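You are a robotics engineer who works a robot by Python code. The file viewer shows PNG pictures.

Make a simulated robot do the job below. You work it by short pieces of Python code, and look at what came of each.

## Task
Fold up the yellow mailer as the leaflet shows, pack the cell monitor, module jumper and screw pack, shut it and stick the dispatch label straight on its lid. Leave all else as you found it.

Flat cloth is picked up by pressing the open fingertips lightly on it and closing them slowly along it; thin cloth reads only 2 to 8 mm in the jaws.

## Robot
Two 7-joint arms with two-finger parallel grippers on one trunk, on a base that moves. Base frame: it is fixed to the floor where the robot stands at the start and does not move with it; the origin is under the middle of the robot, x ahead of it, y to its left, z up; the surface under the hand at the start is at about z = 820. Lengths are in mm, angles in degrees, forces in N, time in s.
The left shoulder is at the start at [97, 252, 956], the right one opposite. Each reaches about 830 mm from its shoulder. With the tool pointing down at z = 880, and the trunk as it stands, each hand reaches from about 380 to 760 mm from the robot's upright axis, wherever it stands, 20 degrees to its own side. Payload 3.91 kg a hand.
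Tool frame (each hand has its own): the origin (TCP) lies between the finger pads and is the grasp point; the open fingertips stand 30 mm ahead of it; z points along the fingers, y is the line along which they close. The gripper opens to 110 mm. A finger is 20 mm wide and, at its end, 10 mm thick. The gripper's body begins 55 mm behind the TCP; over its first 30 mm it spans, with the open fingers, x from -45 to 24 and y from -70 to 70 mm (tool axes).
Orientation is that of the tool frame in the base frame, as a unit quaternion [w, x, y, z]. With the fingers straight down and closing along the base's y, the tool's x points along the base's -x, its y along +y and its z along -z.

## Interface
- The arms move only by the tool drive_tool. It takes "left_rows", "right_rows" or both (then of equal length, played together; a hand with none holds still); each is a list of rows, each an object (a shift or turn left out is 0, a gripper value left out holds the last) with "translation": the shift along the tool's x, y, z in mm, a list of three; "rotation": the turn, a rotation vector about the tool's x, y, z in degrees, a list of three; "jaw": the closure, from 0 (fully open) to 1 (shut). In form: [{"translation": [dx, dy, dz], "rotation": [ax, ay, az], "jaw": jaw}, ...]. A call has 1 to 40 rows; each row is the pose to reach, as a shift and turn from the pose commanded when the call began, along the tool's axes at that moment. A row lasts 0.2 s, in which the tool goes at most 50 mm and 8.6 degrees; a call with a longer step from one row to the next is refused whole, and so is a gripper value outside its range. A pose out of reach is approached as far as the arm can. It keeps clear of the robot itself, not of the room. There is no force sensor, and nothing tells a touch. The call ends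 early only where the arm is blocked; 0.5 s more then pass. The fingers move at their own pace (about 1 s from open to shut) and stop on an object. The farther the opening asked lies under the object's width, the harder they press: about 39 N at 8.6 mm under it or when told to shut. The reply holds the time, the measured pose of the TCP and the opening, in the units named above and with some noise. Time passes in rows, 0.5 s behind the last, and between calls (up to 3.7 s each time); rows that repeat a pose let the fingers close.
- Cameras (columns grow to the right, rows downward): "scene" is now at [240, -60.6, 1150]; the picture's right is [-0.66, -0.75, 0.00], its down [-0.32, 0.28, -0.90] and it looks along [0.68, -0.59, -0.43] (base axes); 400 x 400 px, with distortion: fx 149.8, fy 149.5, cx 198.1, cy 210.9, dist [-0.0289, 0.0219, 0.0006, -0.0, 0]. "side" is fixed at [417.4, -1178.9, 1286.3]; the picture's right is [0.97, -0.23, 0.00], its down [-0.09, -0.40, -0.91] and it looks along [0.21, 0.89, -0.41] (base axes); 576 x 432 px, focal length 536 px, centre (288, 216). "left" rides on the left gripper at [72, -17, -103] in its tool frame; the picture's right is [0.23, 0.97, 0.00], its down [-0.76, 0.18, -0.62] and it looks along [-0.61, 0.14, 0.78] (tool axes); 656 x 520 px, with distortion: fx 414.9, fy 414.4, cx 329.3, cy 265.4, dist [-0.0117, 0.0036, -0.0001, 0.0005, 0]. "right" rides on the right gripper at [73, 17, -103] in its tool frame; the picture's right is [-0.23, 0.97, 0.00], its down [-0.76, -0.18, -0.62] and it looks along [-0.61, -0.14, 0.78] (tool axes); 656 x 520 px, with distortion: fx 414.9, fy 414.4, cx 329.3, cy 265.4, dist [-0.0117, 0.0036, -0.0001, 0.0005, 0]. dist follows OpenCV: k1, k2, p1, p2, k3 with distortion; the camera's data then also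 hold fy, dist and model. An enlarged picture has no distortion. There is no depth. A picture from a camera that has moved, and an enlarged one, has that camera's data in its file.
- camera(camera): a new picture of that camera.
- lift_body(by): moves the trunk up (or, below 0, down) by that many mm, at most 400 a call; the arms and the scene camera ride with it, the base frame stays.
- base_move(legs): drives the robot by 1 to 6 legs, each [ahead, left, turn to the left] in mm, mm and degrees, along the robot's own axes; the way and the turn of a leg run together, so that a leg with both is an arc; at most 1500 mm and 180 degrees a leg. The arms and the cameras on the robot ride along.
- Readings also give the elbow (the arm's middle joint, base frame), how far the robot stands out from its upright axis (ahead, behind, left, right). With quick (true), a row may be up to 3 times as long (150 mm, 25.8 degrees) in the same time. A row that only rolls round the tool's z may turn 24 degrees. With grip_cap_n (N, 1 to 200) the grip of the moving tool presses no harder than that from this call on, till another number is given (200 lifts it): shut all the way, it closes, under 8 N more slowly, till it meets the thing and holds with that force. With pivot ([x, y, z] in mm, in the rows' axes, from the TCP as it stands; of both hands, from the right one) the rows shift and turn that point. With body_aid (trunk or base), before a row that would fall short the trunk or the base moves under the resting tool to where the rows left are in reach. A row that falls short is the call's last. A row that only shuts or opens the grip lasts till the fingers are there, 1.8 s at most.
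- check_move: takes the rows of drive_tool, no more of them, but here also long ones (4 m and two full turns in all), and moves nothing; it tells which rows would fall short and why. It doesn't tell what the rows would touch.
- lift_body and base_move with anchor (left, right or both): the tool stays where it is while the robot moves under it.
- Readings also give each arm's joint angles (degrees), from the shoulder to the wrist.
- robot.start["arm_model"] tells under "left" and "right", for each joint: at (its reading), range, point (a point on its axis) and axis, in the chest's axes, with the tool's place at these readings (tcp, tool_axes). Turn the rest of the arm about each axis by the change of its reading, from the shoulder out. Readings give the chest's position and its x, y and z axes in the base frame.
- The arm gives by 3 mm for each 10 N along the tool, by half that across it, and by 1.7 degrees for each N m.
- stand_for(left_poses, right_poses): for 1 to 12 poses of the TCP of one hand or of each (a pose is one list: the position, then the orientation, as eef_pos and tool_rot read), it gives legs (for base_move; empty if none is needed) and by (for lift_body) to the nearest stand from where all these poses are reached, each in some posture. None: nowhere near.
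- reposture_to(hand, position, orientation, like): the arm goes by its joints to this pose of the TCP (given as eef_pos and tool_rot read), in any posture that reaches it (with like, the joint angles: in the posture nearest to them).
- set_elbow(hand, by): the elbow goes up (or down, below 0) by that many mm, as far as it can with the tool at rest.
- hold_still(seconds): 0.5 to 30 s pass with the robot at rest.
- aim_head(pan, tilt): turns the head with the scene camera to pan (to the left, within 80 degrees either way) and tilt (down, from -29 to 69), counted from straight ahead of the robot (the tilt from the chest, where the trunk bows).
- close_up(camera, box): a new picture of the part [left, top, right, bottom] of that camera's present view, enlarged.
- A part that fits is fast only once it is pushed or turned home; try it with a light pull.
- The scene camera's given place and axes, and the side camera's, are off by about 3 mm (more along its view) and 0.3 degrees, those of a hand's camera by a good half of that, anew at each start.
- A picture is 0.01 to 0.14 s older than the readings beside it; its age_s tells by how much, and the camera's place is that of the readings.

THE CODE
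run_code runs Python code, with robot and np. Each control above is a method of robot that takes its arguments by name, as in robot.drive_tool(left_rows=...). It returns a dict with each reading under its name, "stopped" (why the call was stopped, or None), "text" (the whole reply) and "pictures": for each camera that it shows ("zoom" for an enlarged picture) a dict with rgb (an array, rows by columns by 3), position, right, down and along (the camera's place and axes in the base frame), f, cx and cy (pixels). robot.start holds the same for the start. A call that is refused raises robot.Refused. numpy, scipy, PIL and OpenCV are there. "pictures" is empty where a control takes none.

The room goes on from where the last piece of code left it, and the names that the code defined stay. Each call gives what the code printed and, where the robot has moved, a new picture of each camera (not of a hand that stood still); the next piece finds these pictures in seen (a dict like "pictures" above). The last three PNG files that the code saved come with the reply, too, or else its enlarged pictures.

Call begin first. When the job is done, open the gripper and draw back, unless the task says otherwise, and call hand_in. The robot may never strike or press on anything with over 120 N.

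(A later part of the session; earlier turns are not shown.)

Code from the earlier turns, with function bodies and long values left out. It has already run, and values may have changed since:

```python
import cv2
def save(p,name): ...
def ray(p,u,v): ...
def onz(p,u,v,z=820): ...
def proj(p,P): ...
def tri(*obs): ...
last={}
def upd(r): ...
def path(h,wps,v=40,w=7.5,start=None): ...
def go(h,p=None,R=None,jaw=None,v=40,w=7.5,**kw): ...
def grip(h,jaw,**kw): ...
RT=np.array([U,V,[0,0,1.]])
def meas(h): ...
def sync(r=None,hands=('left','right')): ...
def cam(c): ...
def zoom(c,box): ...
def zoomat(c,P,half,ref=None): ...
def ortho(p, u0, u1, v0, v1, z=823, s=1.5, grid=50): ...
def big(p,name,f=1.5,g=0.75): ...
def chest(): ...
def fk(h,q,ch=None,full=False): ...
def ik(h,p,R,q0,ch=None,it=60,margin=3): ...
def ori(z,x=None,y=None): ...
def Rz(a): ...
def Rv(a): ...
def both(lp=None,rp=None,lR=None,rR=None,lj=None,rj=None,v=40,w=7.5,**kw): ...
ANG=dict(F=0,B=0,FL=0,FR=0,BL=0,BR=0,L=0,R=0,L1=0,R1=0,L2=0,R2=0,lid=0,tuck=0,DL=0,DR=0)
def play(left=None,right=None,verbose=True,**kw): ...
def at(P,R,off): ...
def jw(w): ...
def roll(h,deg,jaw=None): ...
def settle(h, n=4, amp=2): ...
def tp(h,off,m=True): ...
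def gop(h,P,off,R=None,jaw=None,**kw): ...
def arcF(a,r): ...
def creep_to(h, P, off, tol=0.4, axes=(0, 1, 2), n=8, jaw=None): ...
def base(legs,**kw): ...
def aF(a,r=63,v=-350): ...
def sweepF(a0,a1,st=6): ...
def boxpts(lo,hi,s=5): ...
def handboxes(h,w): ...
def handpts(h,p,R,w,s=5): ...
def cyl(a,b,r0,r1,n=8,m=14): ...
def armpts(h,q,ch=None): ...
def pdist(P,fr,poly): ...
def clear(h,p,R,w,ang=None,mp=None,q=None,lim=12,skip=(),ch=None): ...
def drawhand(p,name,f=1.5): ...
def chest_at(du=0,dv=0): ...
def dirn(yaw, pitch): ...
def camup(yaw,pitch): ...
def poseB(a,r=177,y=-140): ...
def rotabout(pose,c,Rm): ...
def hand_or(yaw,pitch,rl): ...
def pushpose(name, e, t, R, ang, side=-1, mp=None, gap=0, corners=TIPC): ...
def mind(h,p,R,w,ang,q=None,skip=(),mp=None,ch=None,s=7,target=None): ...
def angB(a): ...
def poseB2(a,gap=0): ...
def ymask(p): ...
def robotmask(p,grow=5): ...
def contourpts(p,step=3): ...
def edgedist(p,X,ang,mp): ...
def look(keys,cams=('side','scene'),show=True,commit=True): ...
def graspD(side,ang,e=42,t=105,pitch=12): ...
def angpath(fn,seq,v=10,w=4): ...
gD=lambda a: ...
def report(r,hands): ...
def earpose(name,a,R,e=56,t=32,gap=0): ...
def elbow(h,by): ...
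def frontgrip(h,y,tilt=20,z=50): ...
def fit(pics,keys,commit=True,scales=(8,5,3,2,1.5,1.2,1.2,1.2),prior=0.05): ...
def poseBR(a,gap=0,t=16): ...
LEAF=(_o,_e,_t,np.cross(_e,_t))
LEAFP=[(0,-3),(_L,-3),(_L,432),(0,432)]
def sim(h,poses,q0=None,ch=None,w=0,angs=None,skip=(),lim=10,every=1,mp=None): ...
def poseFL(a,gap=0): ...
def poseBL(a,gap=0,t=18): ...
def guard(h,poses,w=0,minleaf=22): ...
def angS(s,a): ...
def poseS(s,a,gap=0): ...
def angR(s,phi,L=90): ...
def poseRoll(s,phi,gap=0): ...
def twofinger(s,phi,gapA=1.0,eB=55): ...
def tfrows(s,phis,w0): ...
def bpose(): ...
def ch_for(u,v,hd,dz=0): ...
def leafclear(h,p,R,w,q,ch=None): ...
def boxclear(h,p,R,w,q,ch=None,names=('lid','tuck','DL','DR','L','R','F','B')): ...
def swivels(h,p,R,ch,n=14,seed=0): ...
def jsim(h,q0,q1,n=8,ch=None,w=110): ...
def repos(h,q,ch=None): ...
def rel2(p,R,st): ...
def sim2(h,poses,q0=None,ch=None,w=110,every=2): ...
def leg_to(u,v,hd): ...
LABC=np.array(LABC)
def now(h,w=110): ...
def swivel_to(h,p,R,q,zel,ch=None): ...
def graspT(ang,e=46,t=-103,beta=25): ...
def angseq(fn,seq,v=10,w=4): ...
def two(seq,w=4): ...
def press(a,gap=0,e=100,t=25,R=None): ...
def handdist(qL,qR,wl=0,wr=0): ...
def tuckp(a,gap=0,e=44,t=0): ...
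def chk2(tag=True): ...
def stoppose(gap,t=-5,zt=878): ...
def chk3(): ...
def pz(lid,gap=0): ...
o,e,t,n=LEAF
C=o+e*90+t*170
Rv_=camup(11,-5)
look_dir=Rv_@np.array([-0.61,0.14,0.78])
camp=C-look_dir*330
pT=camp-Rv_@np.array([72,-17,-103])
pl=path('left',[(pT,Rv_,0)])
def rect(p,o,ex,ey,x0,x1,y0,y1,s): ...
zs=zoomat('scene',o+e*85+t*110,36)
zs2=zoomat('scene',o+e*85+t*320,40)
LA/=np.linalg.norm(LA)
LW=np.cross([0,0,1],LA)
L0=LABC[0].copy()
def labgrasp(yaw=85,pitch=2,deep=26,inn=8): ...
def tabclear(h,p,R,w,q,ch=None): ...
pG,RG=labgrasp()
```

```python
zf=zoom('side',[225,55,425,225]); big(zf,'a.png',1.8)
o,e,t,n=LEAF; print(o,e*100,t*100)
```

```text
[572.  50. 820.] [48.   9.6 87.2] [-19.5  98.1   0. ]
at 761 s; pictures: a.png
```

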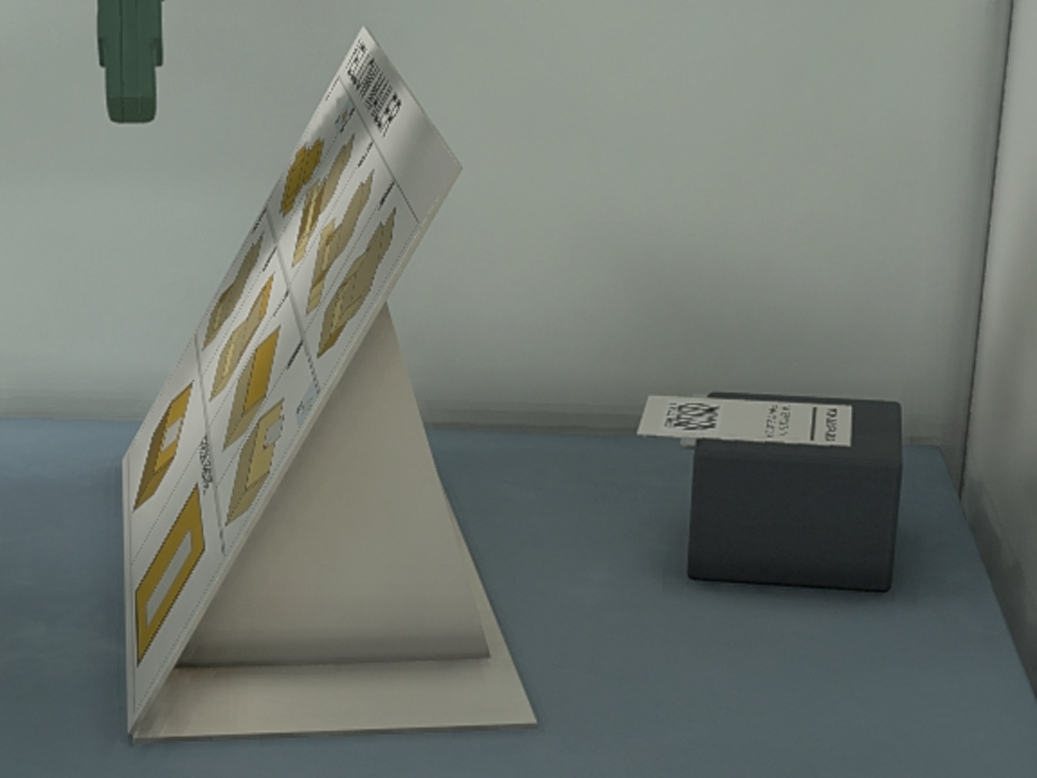

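```python
f=1.8; Fc=onz(zf,490/f,657/f,822); Ff=onz(zf,177/f,667/f,822); print(Fc,Ff,(Fc-o)@t,(Ff-o)@t,onz(zf,537/f,722/f,822),onz(zf,133/f,738/f,822))
tf=(Fc-o)@t
oo,dd=ray(zf,387/f,302/f); Ft=oo+dd*((o+tf*t-oo)@t)/(dd@t); print('fin edge',Ft)
bk=np.cross(t,[0,0,1.]); bk*=np.sign(bk[0])
s1=((Fc-o)@bk,2); s2_=((Ft-o)@bk,Ft[2]-820); sl=(s2_[0]-s1[0])/(s2_[1]-s1[1]); zt=(s1[0]-2*sl)/((e@bk)/e[2]-sl); print(s1,s2_,zt)
FINP=[(0,0),(s1[0],0),(zt*(e@bk)/e[2],zt)]
FINS=[(o+tt*t,bk,np.array([0,0,1.]),t) for tt in(tf,430-tf)]
oo,dd=ray(zf,462/f,167/f); print('top corner',oo+dd*((o-oo)@t)/(dd@t))
def leafclear(h,p,R,w,q,ch=None):
    G=handpts(h,p,R,w,10); G.update(armpts(h,q,ch)); pts=fk(h,q,ch,full=True)[2]; G['up']=cyl(pts[1],pts[3],60,55)
    return min((round(float(min(pdist(P,LEAF,LEAFP).min(),min(pdist(P,Fn,FINP).min() for Fn in FINS)))),k) for k,P in G.items())
for st in[(215,60,35),(215,-50,35),(215,0,45),(215,-100,45),(200,0,60),(200,-100,60)]:
    ch=ch_for(*st); out=[]
    q0,_=ik('right',pG,RG,[70,50,-60,95,0,20,-30],ch)
    for zel in(960,1020,1080,1140):
        q=swivel_to('right',pG,RG,q0,zel,ch); q0=q
        print(st,np.round(q).astype(int),np.round(fk('right',q,ch,True)[2][3]),leafclear('right',pG,RG,30,q,ch),min((round(P[:,2].min()-820),k) for k,P in armpts('right',q,ch).items()))
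```

```text
[732.3 171.2 822. ] [578.3 140.7 822. ] 87.56648434633638 87.73811324480351 [759.1  92.3 822. ] [573.1  52.9 822. ]
fin edge [ 680.2  160.8 1004.1]
(np.float64(180.87833812391688), 2) (np.float64(127.74091813997046), np.float64(184.07651211615257)) 212.61997828087326
top corner [ 719.7   79.4 1083.5]
(215, 60, 35) [ 74  42 -66  88   5  10 -36] [ 697. -155.  959.] (20, 'j6') (14, 'j6')
(215, 60, 35) [ 92  45 -93  88  64  19 -83] [ 727. -145. 1018.] (26, 'j6') (33, 'j6')
(215, 60, 35) [ 110   41 -120   88   86   33  -92] [ 745. -114. 1080.] (22, 'j6') (38, 'j6')
(215, 60, 35) [ 123   31 -144   88  100   49  -90] [ 746.  -63. 1135.] (22, 'j6') (39, 'j6')
(215, -50, 35) [ 83  24 -71  69   4  11 -35] [ 695. -154.  959.] (20, 'j6') (14, 'j6')
(215, -50, 35) [ 97  26 -98  69  68  20 -81] [ 721. -143. 1019.] (27, 'j6') (31, 'j6')
(215, -50, 35) [ 111   21 -125   69   94   35  -86] [ 728. -110. 1080.] (25, 'j6') (35, 'j6')
(215, -50, 35) [ 119   13 -144   69  107   46  -83] [ 717.  -74. 1117.] (26, 'j6') (32, 'j6')
(215, 0, 45) [ 70  47 -61  90  33   7 -64] [ 725. -162.  959.] (24, 'j6') (20, 'j6')
(215, 0, 45) [ 89  51 -89  90  80  19 -99] [ 754. -149. 1019.] (20, 'j6') (32, 'j6')
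(215, 0, 45) [ 109   47 -118   90   95   33 -100] [ 770. -118. 1079.] (20, 'j6') (31, 'j6')
(215, 0, 45) [ 123   38 -144   90  106   49  -96] [ 769.  -67. 1134.] (21, 'j6') (34, 'j6')
(215, -100, 45) [ 80  32 -67  72  26   7 -56] [ 719. -161.  959.] (21, 'j6') (17, 'j6')
(215, -100, 45) [ 96  34 -95  72  82  20 -94] [ 745. -148. 1020.] (21, 'j6') (36, 'j6')
(215, -100, 45) [ 111   29 -123   72  101   34  -93] [ 751. -115. 1080.] (22, 'j6') (36, 'j6')
(215, -100, 45) [ 120   21 -144   72  113   46  -88] [ 738.  -76. 1121.] (23, 'j6') (37, 'j6')
(200, 0, 60) [ 35  60 -24 100  23   7 -56] [ 720. -161.  958.] (21, 'j6') (17, 'j6')
(200, 0, 60) [ 55  70 -54 100  76  19 -99] [ 754. -149. 1019.] (20, 'j6') (32, 'j6')
(200, 0, 60) [  98   73 -108  100   91   33 -102] [ 777. -118. 1080.] (19, 'j6') (29, 'j6')
(200, 0, 60) [ 125   65 -144  100   99   46 -101] [ 784.  -77. 1127.] (20, 'j6') (30, 'j6')
(200, -100, 60) [ 58  49 -40  86   4   4 -39] [ 726. -165.  941.] (21, 'j6') (14, 'j6')
(200, -100, 60) [ 58  49 -40  86   4   4 -39] [ 726. -165.  941.] (21, 'j6') (14, 'j6')
(200, -100, 60) [ 58  49 -40  86   4   4 -39] [ 726. -165.  941.] (21, 'j6') (14, 'j6')
(200, -100, 60) [ 58  49 -40  86   4   4 -39] [ 726. -165.  941.] (21, 'j6') (14, 'j6')
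at 761 s; pictures: none, as the robot has not moved
```

```python
b,h0=bpose()
both(lp=[b[0]+400,b[1]+130,1180],lR=camup(-40,60),rp=[b[0]+480,b[1]-400,1130],rR=camup(45,35),rj=jw(30))
base([leg_to(-20,-50,0)]); base([leg_to(-20,-50,35)]); base([leg_to(210,-50,35)])
print(bpose()); now('left',0); now('right',30)
pG,RG=labgrasp(88,2,15,7); print(pG)
pl=path('right',[([800,-90,1040],RG),(pG+[0,-330,40],RG),(pG+[0,-110,30],RG),(pG+[0,-60,0],RG),(pG,RG)],v=30)
def sim3(h,poses,q0=None,w=30,every=2):
    q=np.array(q0 if q0 is not None else last[h+'_joint angles'],float)
    for i,ps in enumerate(poses):
        q,e_=ik(h,ps[0],ps[1],q)
        if i%every==0 or i==len(poses)-1 or e_>1:
            P=np.concatenate(list(handpts(h,ps[0],ps[1],w,10).values())+list(armpts(h,q).values()))
            print(i,np.round(ps[0]),'e%.0f'%e_,np.round(q).astype(int),'el',np.round(fk(h,q,None,True)[2][3]).astype(int),leafclear(h,ps[0],ps[1],w,q),boxclear(h,ps[0],ps[1],w,q,None,('lid','L','R','F','B')),min((round(Q[:,2].min()-820),k) for k,Q in armpts(h,q).items()),'umax %.0f vmax %.0f'%(P[:,0].max(),P[:,1].max()))
    return q
sim3('right',pl,every=3)
```

```text
left pos [ 357.7   24.6 1179.5] err [-1.4 -0.8 -0.5] ang 0.3 w 0.2 j [134  45 -63 127 -79  92  47] el [ 265  364 1216]
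right pos [ 441.8 -504.3 1130.1] err [2.7 0.2 0.1] ang 0.1 w 29.9 j [ 90  92 -43 111 -59  58 -28] el [  47 -689 1144]
base None [-11.6 -49.4   0. ] -19.4 []
base None [-19.7 -52.1   0. ] 15.0 []
base None [208.4 -51.6   0. ] 15.2 []
(array([208.8, -51.5]), 34.8)
left leaf (200, 'f-') box (484, 'up', 'L') umax 498 vmax 559
right leaf (176, 'f-') box (170, 'up', 'F') umax 883 vmax -71
[808.5 311.4 894. ]
0 [ 827. -104. 1124.] e0 [ 89  92 -44 110 -54  56 -26] el [ 610 -483 1144] (172, 'f-') (170, 'up', 'F') (262, 'elbow') umax 885 vmax -69
3 [ 820. -100. 1103.] e0 [ 85  94 -49 109 -39  50 -22] el [ 603 -488 1146] (164, 'f-') (170, 'up', 'F') (270, 'elbow') umax 901 vmax -64
6 [ 813.  -97. 1082.] e0 [ 83  96 -56 110 -22  44 -21] el [ 598 -492 1148] (156, 'f-') (170, 'up', 'F') (257, 'j6') umax 916 vmax -60
9 [ 807.  -93. 1061.] e0 [ 81  97 -63 111  -3  40 -23] el [ 595 -494 1147] (153, 'f-') (170, 'up', 'F') (215, 'j6') umax 914 vmax -59
12 [ 800.  -90. 1040.] e0 [ 80  97 -71 114  17  38 -27] el [ 594 -495 1143] (153, 'f-') (162, 'fore', 'B') (161, 'j6') umax 895 vmax -59
15 [805. -47. 976.] e0 [ 78  86 -75 109  21  34 -38] el [ 630 -466 1103] (139, 'f-') (131, 'fore', 'B') (96, 'j6') umax 900 vmax -16
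18 [809.   9. 933.] e0 [ 77  75 -76 104  23  29 -44] el [ 659 -426 1061] (134, 'f-') (113, 'elbow', 'B') (53, 'j6') umax 903 vmax 40
21 [809.  91. 929.] e0 [ 81  63 -76 100  21  21 -43] el [ 687 -369 1029] (98, 'f+') (97, 'up', 'B') (49, 'j6') umax 903 vmax 123
24 [809. 174. 925.] e0 [ 85  50 -77  92  20  15 -42] el [ 706 -300 1007] (76, 'body') (88, 'up', 'B') (45, 'j6') umax 903 vmax 205
27 [809. 251. 894.] e0 [ 85  36 -78  78  19  16 -44] el [ 705 -220  981] (40, 'body') (70, 'up', 'B') (14, 'j6') umax 903 vmax 283
29 [809. 311. 894.] e0 [ 89  26 -80  66  18  17 -43] el [ 700 -158  983] (32, 'j6') (67, 'up', 'L') (14, 'j6') umax 903 vmax 343
at 772 s; pictures: scene, right, left, side
```

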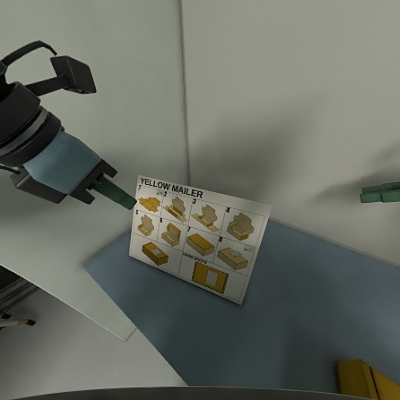

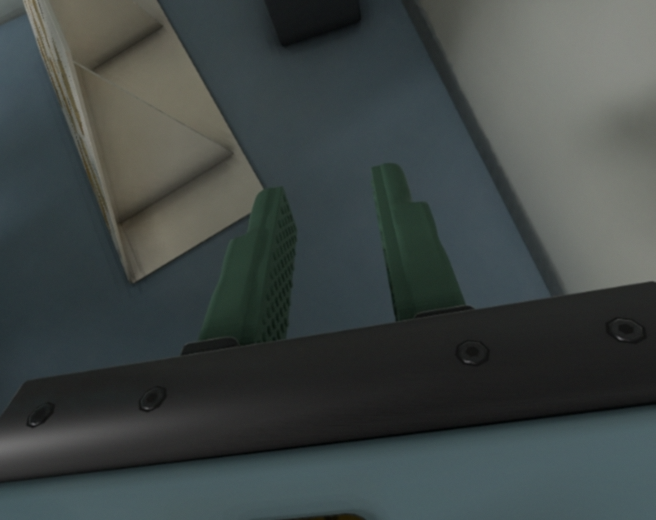

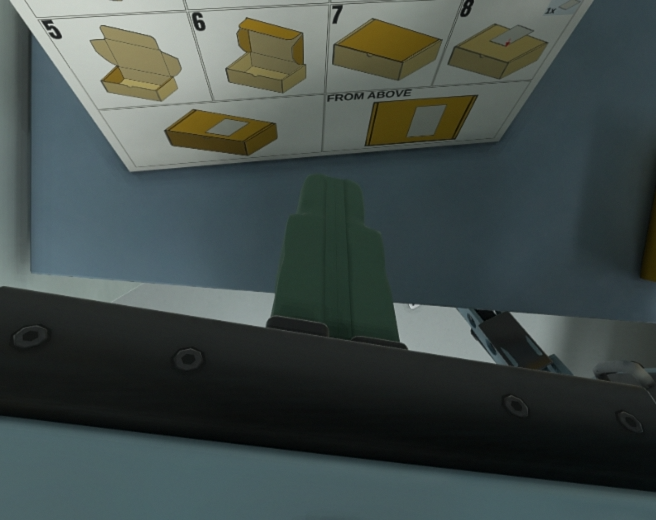

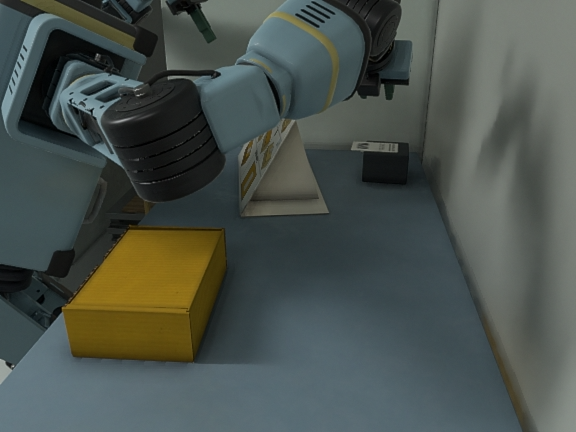

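```python
print(RT@last['left_elbow'])
plL=path('left',[([560,240,1200],camup(0,50),0),([700,280,1185],camup(18,38),0)]); sim3('left',plL,w=110,every=3)
play(left=plL); now('left')
play(right=pl[:19]); now('right',30)
```

```text
[ 191.3  511.2 1211.9]
0 [ 493.  268. 1187.] e0 [134  40 -65 124 -84  90  50] el [ 219  499 1221] (165, 'f-') (450, 'f+', 'L') (332, 'elbow') umax 524 vmax 548
3 [ 595.  250. 1196.] e0 [ 135   27  -71  112 -102   85   57] el [ 285  466 1230] (105, 'f-') (441, 'f+', 'L') (342, 'elbow') umax 628 vmax 513
6 [ 700.  280. 1185.] e0 [ 133   17  -79   96 -120   80   63] el [ 335  431 1221] (80, 'f-') (472, 'up', 'L') (337, 'elbow') umax 748 vmax 480
left pos [ 698.7  280.1 1182.9] err [-1.3  0.1 -2.1] ang 0.2 w 110.0 j [ 132   17  -78   96 -121   81   63] el [ 336  433 1220]
left leaf (77, 'f-') box (472, 'up', 'L') umax 747 vmax 480
right pos [810.1  10.5 931.4] err [ 1.6  1.5 -1.4] ang 0.3 w 29.9 j [ 77  75 -76 103  22  30 -44] el [ 660 -422 1061]
right leaf (136, 'f-') box (114, 'elbow', 'B') umax 905 vmax 42
at 778 s; pictures: scene, right, left, side
```

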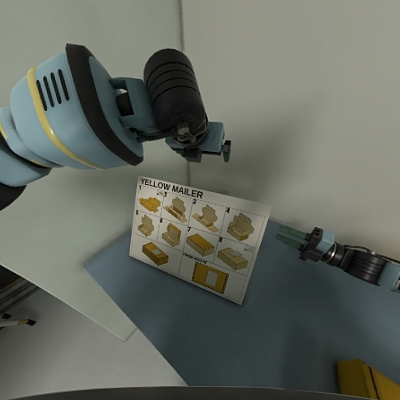

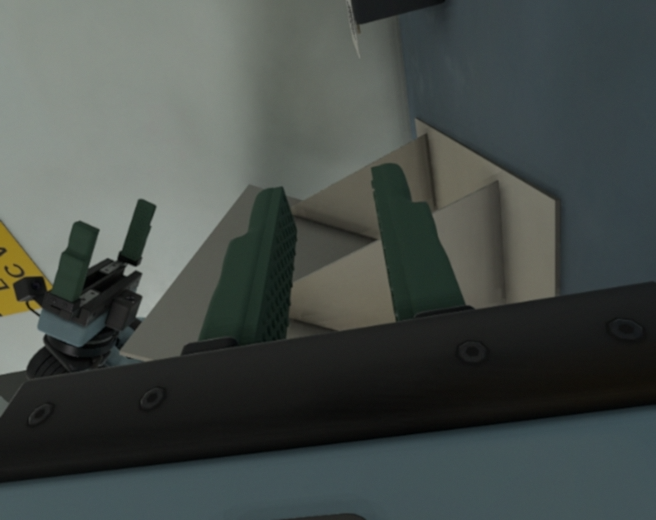

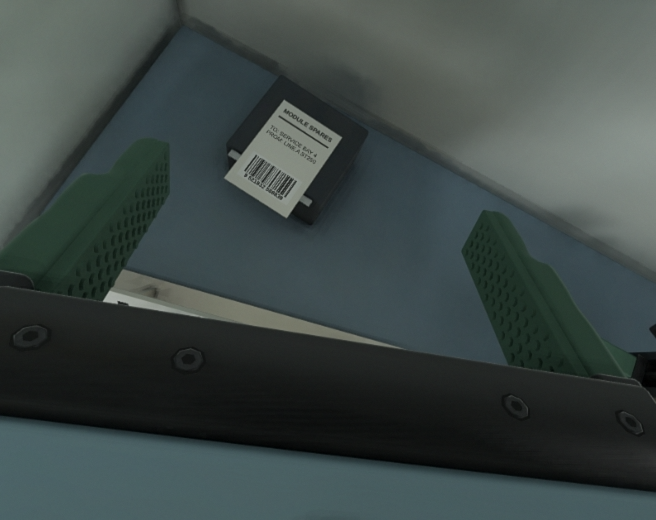

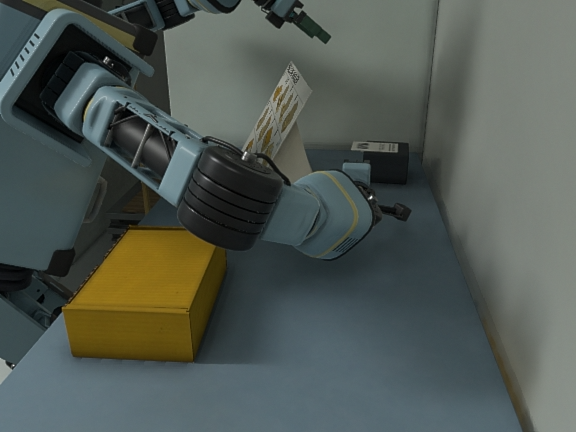

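```python
go('right',pG+[0,-115,28],RG,v=25); elbow('right',65)
pl=path('right',[(pG+[0,-50,0],RG),(pG,RG)],v=20); sim3('right',pl,every=2)
go('right',pG+[0,-62,6],RG,v=12); settle('right'); now('right',30)
zl2=zoomat('left',L0+20*LW+10*LA,100); save(ortho(zl2,760,880,240,420,z=893,s=5,grid=20),'a.png')
cr=cam('right'); big(cr,'b.png',1.4)
```

```text
right pos [808.3 196.4 923. ] err [-0.2  0.   1. ] ang 0.3 w 29.9 j [ 85  46 -77  89  17  15 -40] el [ 708 -277 1003]
right elbow [ 731. -262. 1063.] [ 104.   46. -106.   89.   63.   24.  -74.] None err [-0.7  0.3  0.7]
0 [809. 213. 915.] e0 [ 103   43 -105   86   64   24  -75] el [ 731 -245 1057] (50, 'body') (128, 'up', 'B') (48, 'j6') umax 903 vmax 244
2 [809. 245. 901.] e0 [ 102   37 -105   80   64   25  -75] el [ 729 -211 1046] (41, 'body') (120, 'up', 'B') (33, 'j6') umax 903 vmax 276
4 [809. 278. 894.] e0 [ 101   31 -105   73   64   25  -73] el [ 725 -176 1039] (39, 'body') (115, 'up', 'B') (25, 'j6') umax 903 vmax 309
6 [809. 311. 894.] e0 [ 102   25 -106   66   63   26  -70] el [ 718 -142 1038] (36, 'j6') (113, 'up', 'L') (24, 'j6') umax 903 vmax 343
right pos [807.7 249.7 900.6] err [-0.8  0.3  0.6] ang 0.3 w 29.9 j [ 102   36 -106   79   64   25  -74] el [ 730 -204 1046]
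right bias [-0.2  0.6  0.2] [-0.  -0.2 -0.1]
right leaf (40, 'body') box (120, 'up', 'B') umax 902 vmax 281
at 786 s; pictures: scene, right, side, a.png, b.png
```

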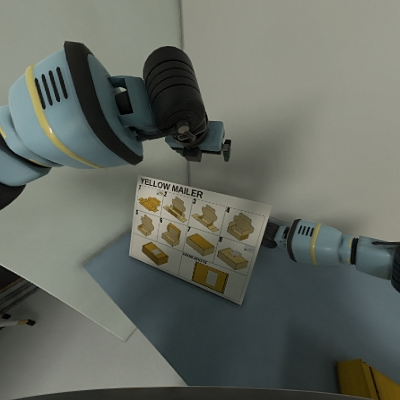

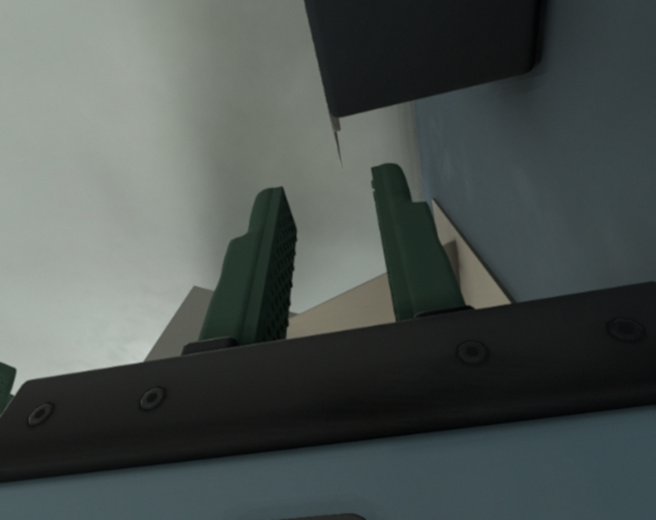

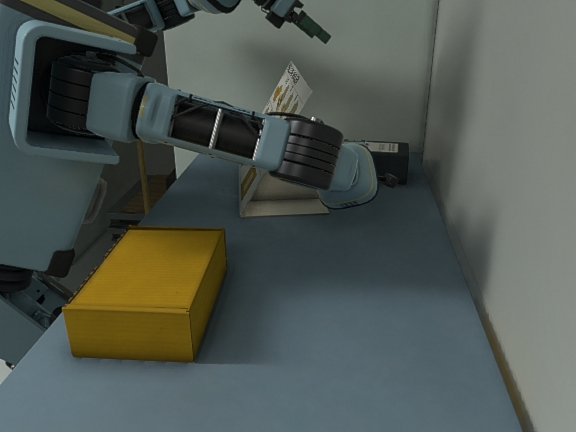

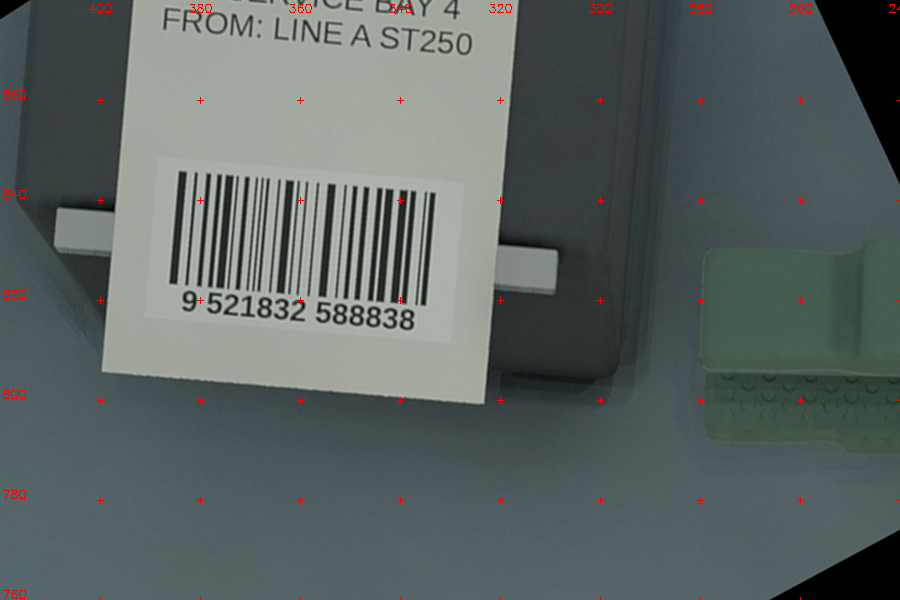

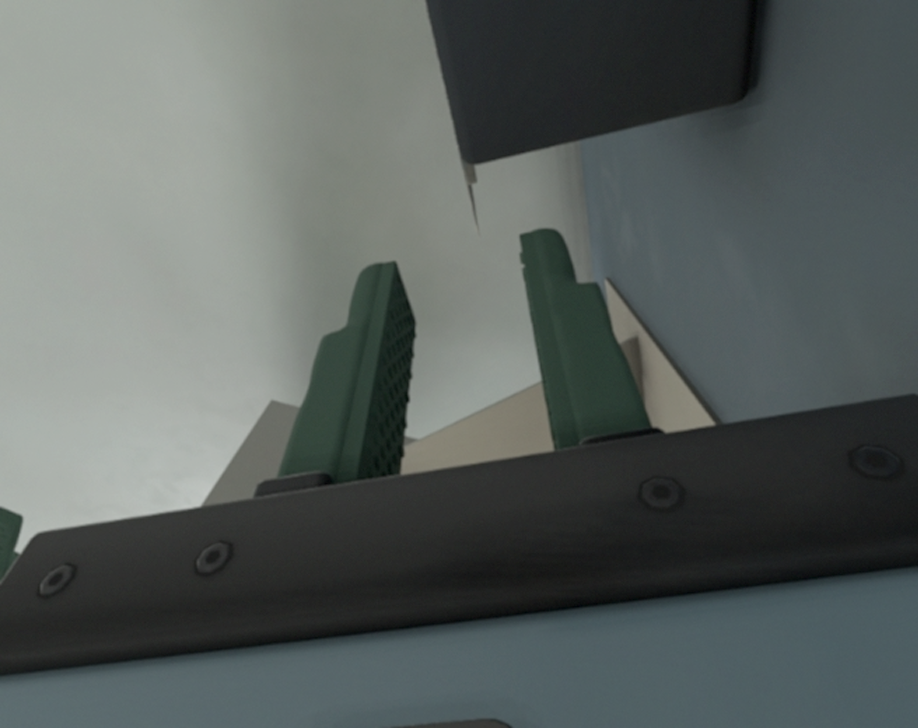

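```python
zr=zoom('right',[290,100,400,187]); big(zr,'b.png',1.4)
px=proj(zl2,np.array([799.3,323.3,893]))[0]
print(tri((cr,479/1.4,233/1.4),(zl2,*px)))
oo,dd=ray(cr,479/1.4,233/1.4); print([oo+dd*(v-oo[1])/dd[1] for v in(322,324,326,328)],cr['position'])
```

```text
(array([799.8, 323.5, 894.2]), [0.9, 0.9])
[array([801.4, 322. , 894.5]), array([800.5, 324. , 894.5]), array([799.7, 326. , 894.6]), array([798.8, 328. , 894.7])] [877.4 143.4 887.9]
at 786 s; pictures: b.png
```

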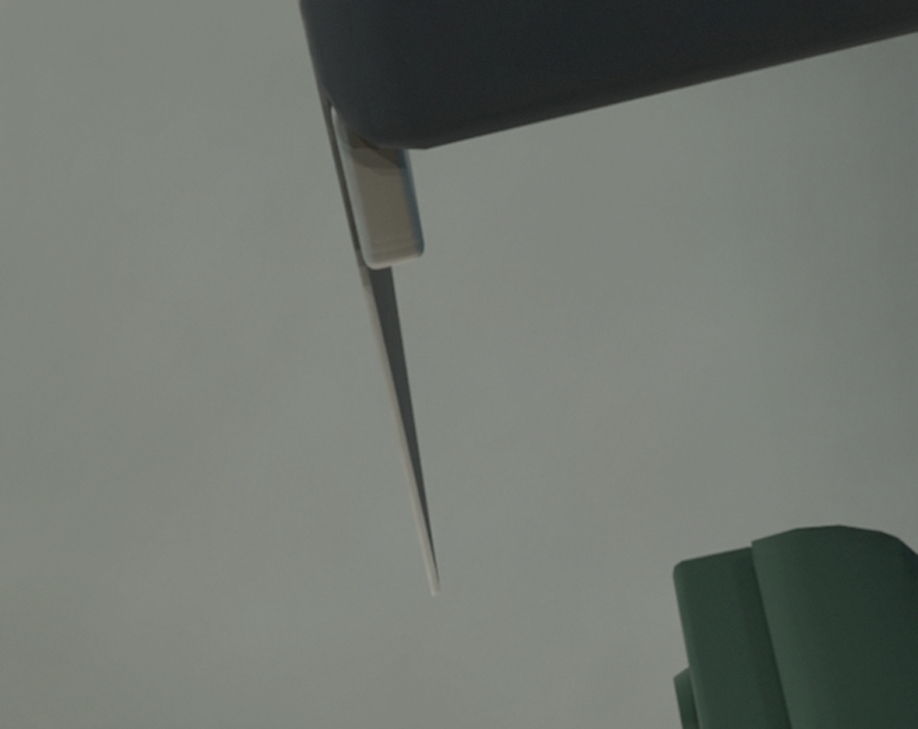

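```python
L0=np.array([800.5,324,894.5]); pG,RG=labgrasp(87.5,1.5,15,7); print(pG)
go('right',pG+[-2,-32,0],RG,v=10); go('right',pG+[-0.5,-12,0],RG,v=6); go('right',pG,RG,v=4); now('right',30)
zl2=zoomat('left',L0+20*LW+10*LA,100); save(ortho(zl2,760,880,240,420,z=894,s=5,grid=20),'a.png')
zr=zoom('right',[250,120,430,263]); big(zr,'b.png',1.4)
```

```text
[807.6 308.3 895.3]
right pos [805.6 277.  893.7] err [ 0.   0.7 -1.6] ang 0.2 w 29.9 j [ 100   32 -103   74   65   24  -75] el [ 722 -181 1033]
right pos [806.4 295.1 895.3] err [-0.6 -1.2  0. ] ang 0.1 w 29.9 j [ 101   28 -103   70   64   24  -73] el [ 720 -161 1032]
right pos [806.8 309.4 895.6] err [-0.8  1.   0.3] ang 0.2 w 29.9 j [ 101   26 -104   67   63   25  -72] el [ 718 -145 1033]
right leaf (35, 'j6') box (109, 'up', 'L') umax 900 vmax 340
at 790 s; pictures: scene, right, side, a.png, b.png
```

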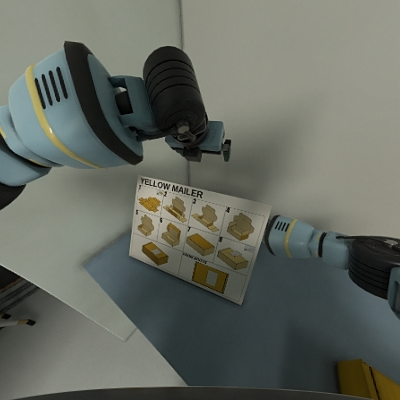

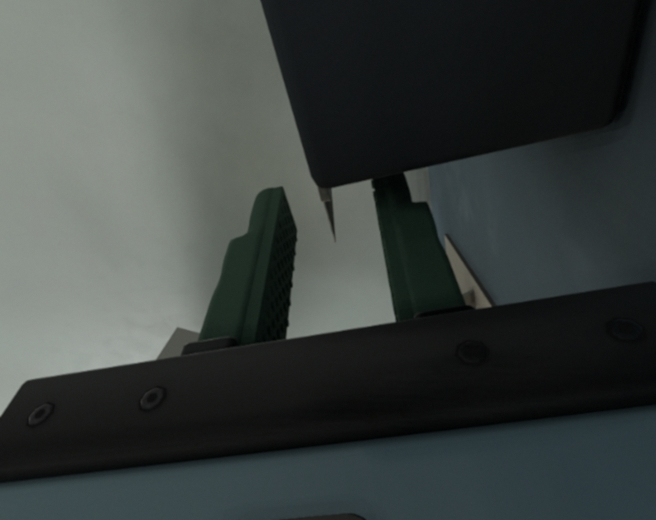

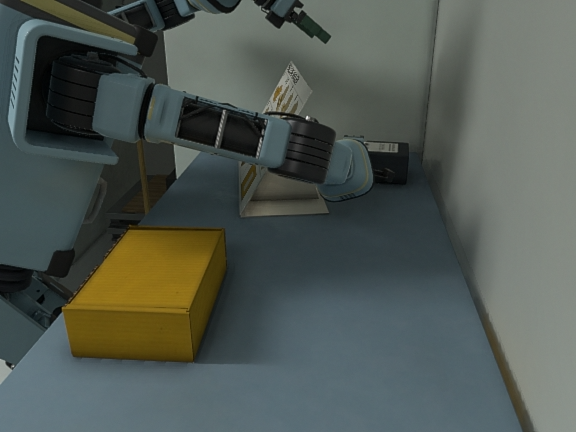

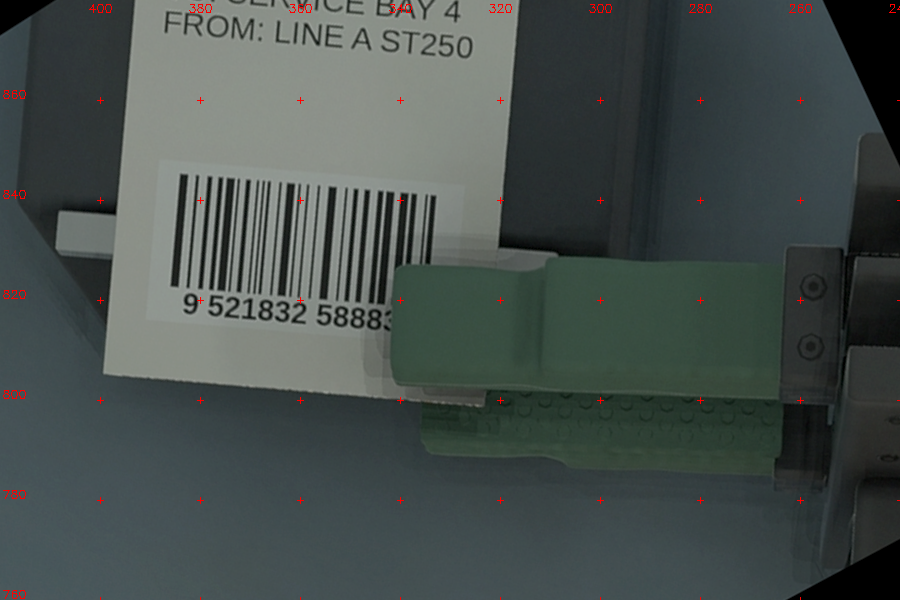

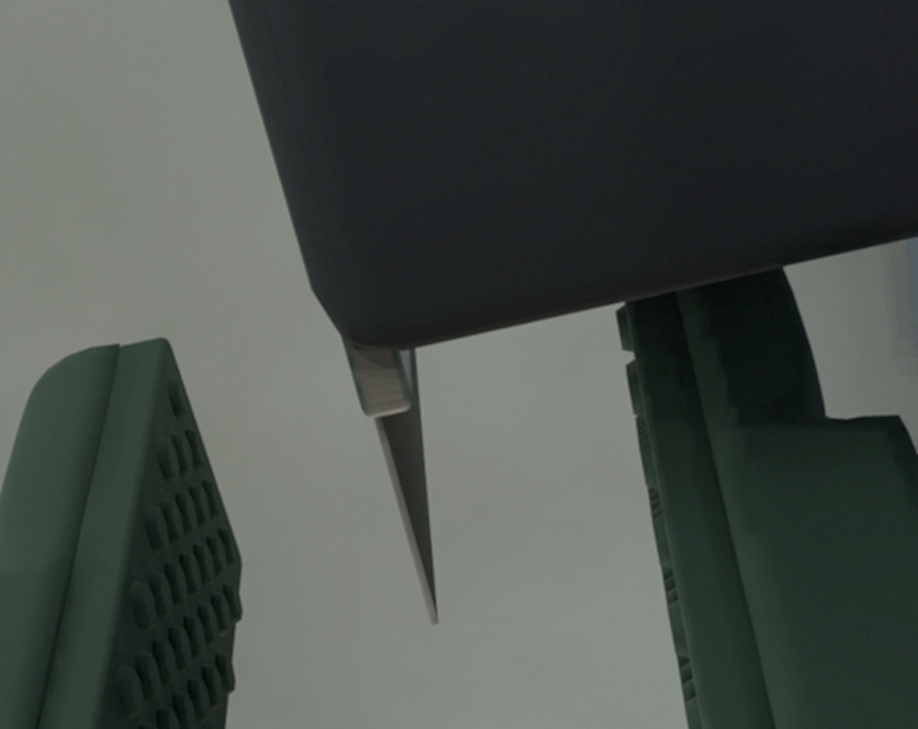

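```python
grip('right',1,grip_cap_n=200)
go('right',pG+[-2,0,10],RG,v=2)
zl2=zoomat('left',L0+38*LW+50*LA,110); save(ortho(zl2,780,960,260,440,z=894,s=4,grid=20),'a.png')
cr=cam('right'); big(cr,'b.png',1.4)
```

```text
right pos [807.7 308.5 896.2] err [0.1 0.2 0.9] ang 0.2 w 0.0 j [ 101   26 -104   67   63   25  -72] el [ 716 -145 1031]
right pos [806.  309.  906.2] err [0.4 0.6 0.9] ang 0.2 w 0.0 j [ 102   27 -104   69   65   24  -73] el [ 718 -150 1040]
at 792 s; pictures: scene, right, side, a.png, b.png
```

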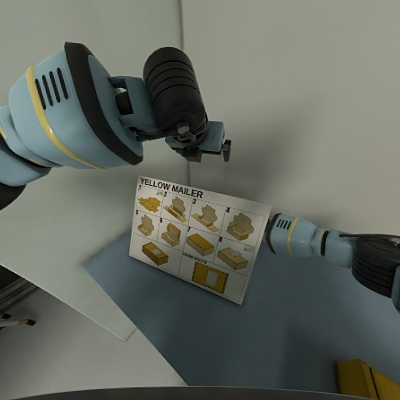

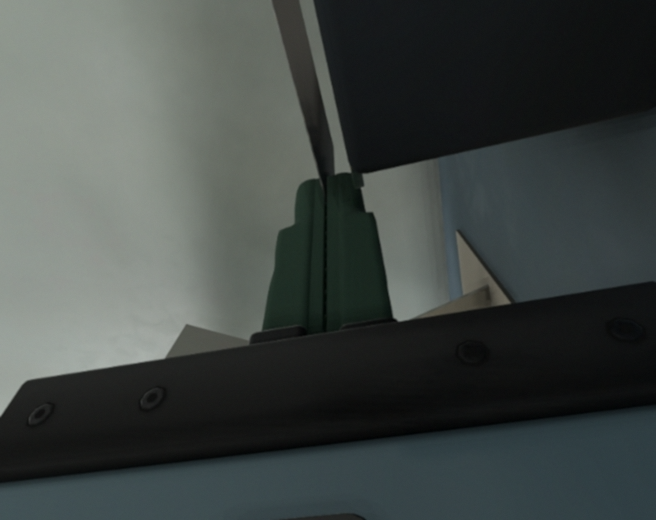

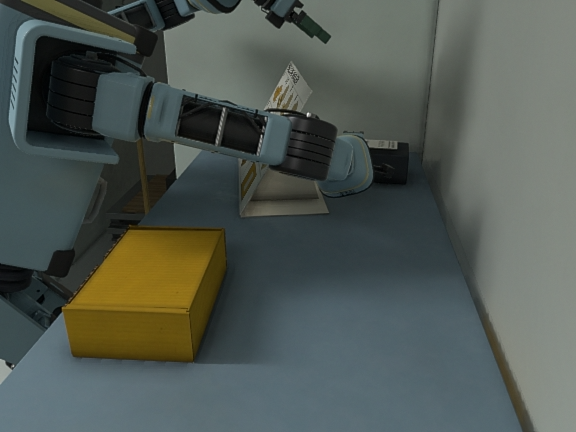

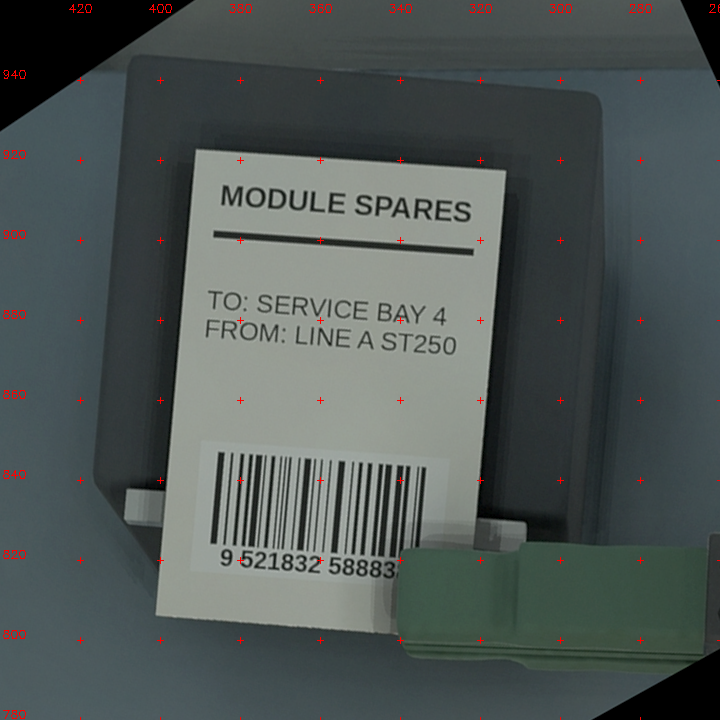

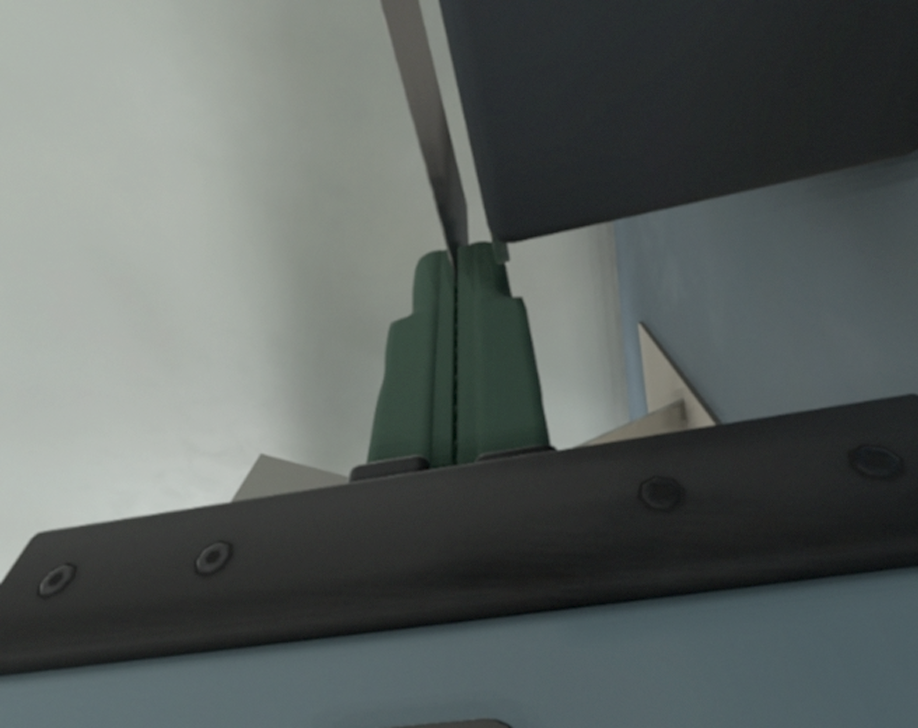

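```python
pl=path('right',[(pG+[0,-5,32],RG),(pG+[0,-320,45],RG),([800,-90,1040],RG)],v=18)
sim3('right',pl,w=0,every=5)
play(right=pl[:12]); now('right',0)
play(right=pl[12:]); now('right',0)
```

```text
0 [807. 306. 916.] e0 [ 103   28 -103   71   65   23  -73] el [ 723 -157 1045] (40, 'j6') (118, 'up', 'L') (46, 'j6') umax 900 vmax 336
5 [808. 233. 930.] e0 [ 103   41 -102   85   66   22  -77] el [ 731 -232 1057] (48, 'body') (128, 'up', 'B') (62, 'j6') umax 901 vmax 264
10 [808. 146. 934.] e0 [ 105   55 -107   97   61   25  -74] el [ 723 -310 1076] (89, 'f+') (139, 'up', 'B') (64, 'j6') umax 901 vmax 176
15 [808.  58. 937.] e0 [ 110   68 -114  103   51   31  -66] el [ 697 -378 1098] (114, 'body') (143, 'fore', 'B') (63, 'j6') umax 901 vmax 89
20 [807. -21. 953.] e0 [ 117   80 -120  107   37   35  -54] el [ 657 -437 1113] (141, 'f-') (134, 'fore', 'B') (74, 'j6') umax 900 vmax 9
25 [ 802.  -70. 1015.] e0 [ 126   93 -118  113   16   35  -30] el [ 606 -485 1117] (146, 'f-') (143, 'fore', 'B') (135, 'j6') umax 896 vmax -40
27 [ 800.  -90. 1040.] e0 [ 127   97 -114  114    8   36  -19] el [ 586 -499 1115] (156, 'f-') (148, 'fore', 'B') (162, 'j6') umax 894 vmax -59
right pos [807.9 128.5 934.9] err [0.4 0.1 0.4] ang 0.2 w 0.0 j [ 105   58 -107   98   59   26  -72] el [ 714 -327 1080]
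right leaf (92, 'f+') box (140, 'up', 'B') umax 902 vmax 159
right pos [ 800.4  -90.5 1039.8] err [ 0.4 -0.5 -0.2] ang 0.2 w 0.0 j [ 122   97 -108  114    9   36  -20] el [ 588 -501 1118]
right leaf (157, 'f-') box (150, 'fore', 'B') umax 894 vmax -60
at 798 s; pictures: scene, right, side
```

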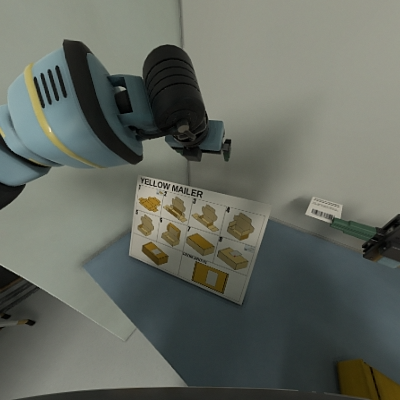

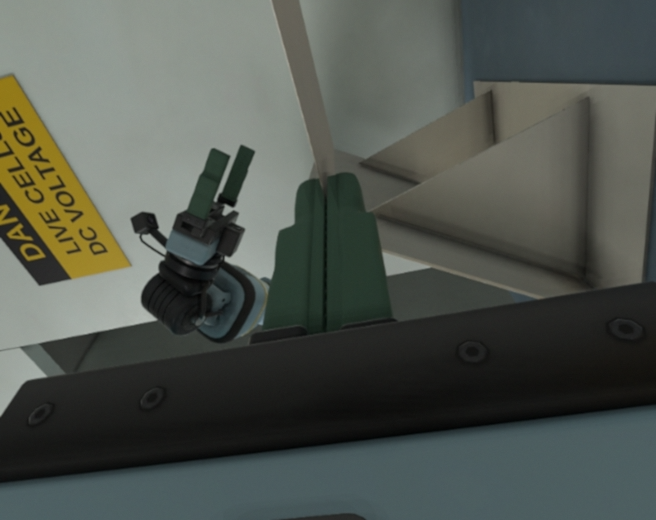

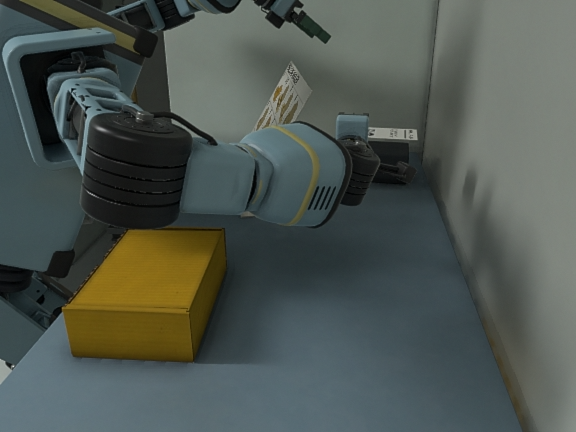

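```python
base([leg_to(-20,-52,35)]); base([leg_to(-20,-52,0)]); 
print(meas('right')[0],meas('left')[0],RT@last['right_elbow'])
base([leg_to(-10,-230,0)]); print(bpose()); now('left'); now('right',0)
Rlev=lambda yaw,pitch,rl=0: ori(dirn(yaw,pitch),x=dirn(yaw-90,0))@Rz(rl)
pl=path('right',[([465,-400,1000],Rlev(95,2))],v=25); sim3('right',pl,w=0,every=3)
plL=path('left',[([470,-120,1130],camup(-60,50))]); sim3('left',plL,every=3,w=110)
```

```text
base None [-14.2 -48.    0. ] 14.9 []
base None [-24.5 -51.    0. ] -19.7 []
[ 440.4 -421.8 1041. ] [ 570.3  -59.7 1182.9] [  34.2 -636.1 1119.4]
base None [  -4.3 -227.7    0. ] -19.4 []
(array([  -4.2, -227.9]), 0.20000000000000284)
left leaf (279, 'f-') box (256, 'f+', 'B') umax 631 vmax 155
right leaf (649, 'f+') box (189, 'f+', 'R') umax 484 vmax -564
0 [ 459. -570. 1034.] e0 [ 121   93 -109  113    9   38  -21] el [  71 -811 1119] (624, 'f+') (168, 'f+', 'R') (156, 'j6') umax 491 vmax -539
3 [ 461. -497. 1020.] e0 [ 120   81 -111  110    9   46  -23] el [ 142 -801 1121] (553, 'f+') (115, 'f+', 'R') (142, 'j6') umax 529 vmax -465
6 [ 464. -424. 1005.] e0 [ 118   66 -111  104    8   53  -24] el [ 220 -771 1119] (479, 'f+') (72, 'body', 'R') (127, 'j6') umax 562 vmax -394
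7 [ 465. -400. 1000.] e0 [ 117   61 -111  101    8   56  -24] el [ 246 -755 1117] (455, 'f+') (51, 'body', 'R') (122, 'j6') umax 574 vmax -369
0 [ 567. -217. 1175.] e0 [ 131   22  -77  102 -117   78   58] el [ 365  127 1211] (269, 'f-') (248, 'f+', 'lid') (326, 'elbow') umax 620 vmax 184
3 [ 519. -169. 1152.] e0 [ 127   36  -73  112 -102   72   38] el [ 338  199 1186] (247, 'f-') (225, 'f+', 'lid') (300, 'elbow') umax 583 vmax 258
6 [ 470. -120. 1130.] e0 [123  47 -69 118 -84  71  14] el [ 302  252 1162] (235, 'f-') (200, 'f+', 'L') (276, 'elbow') umax 540 vmax 311
at 808 s; pictures: scene, right, left, side
```

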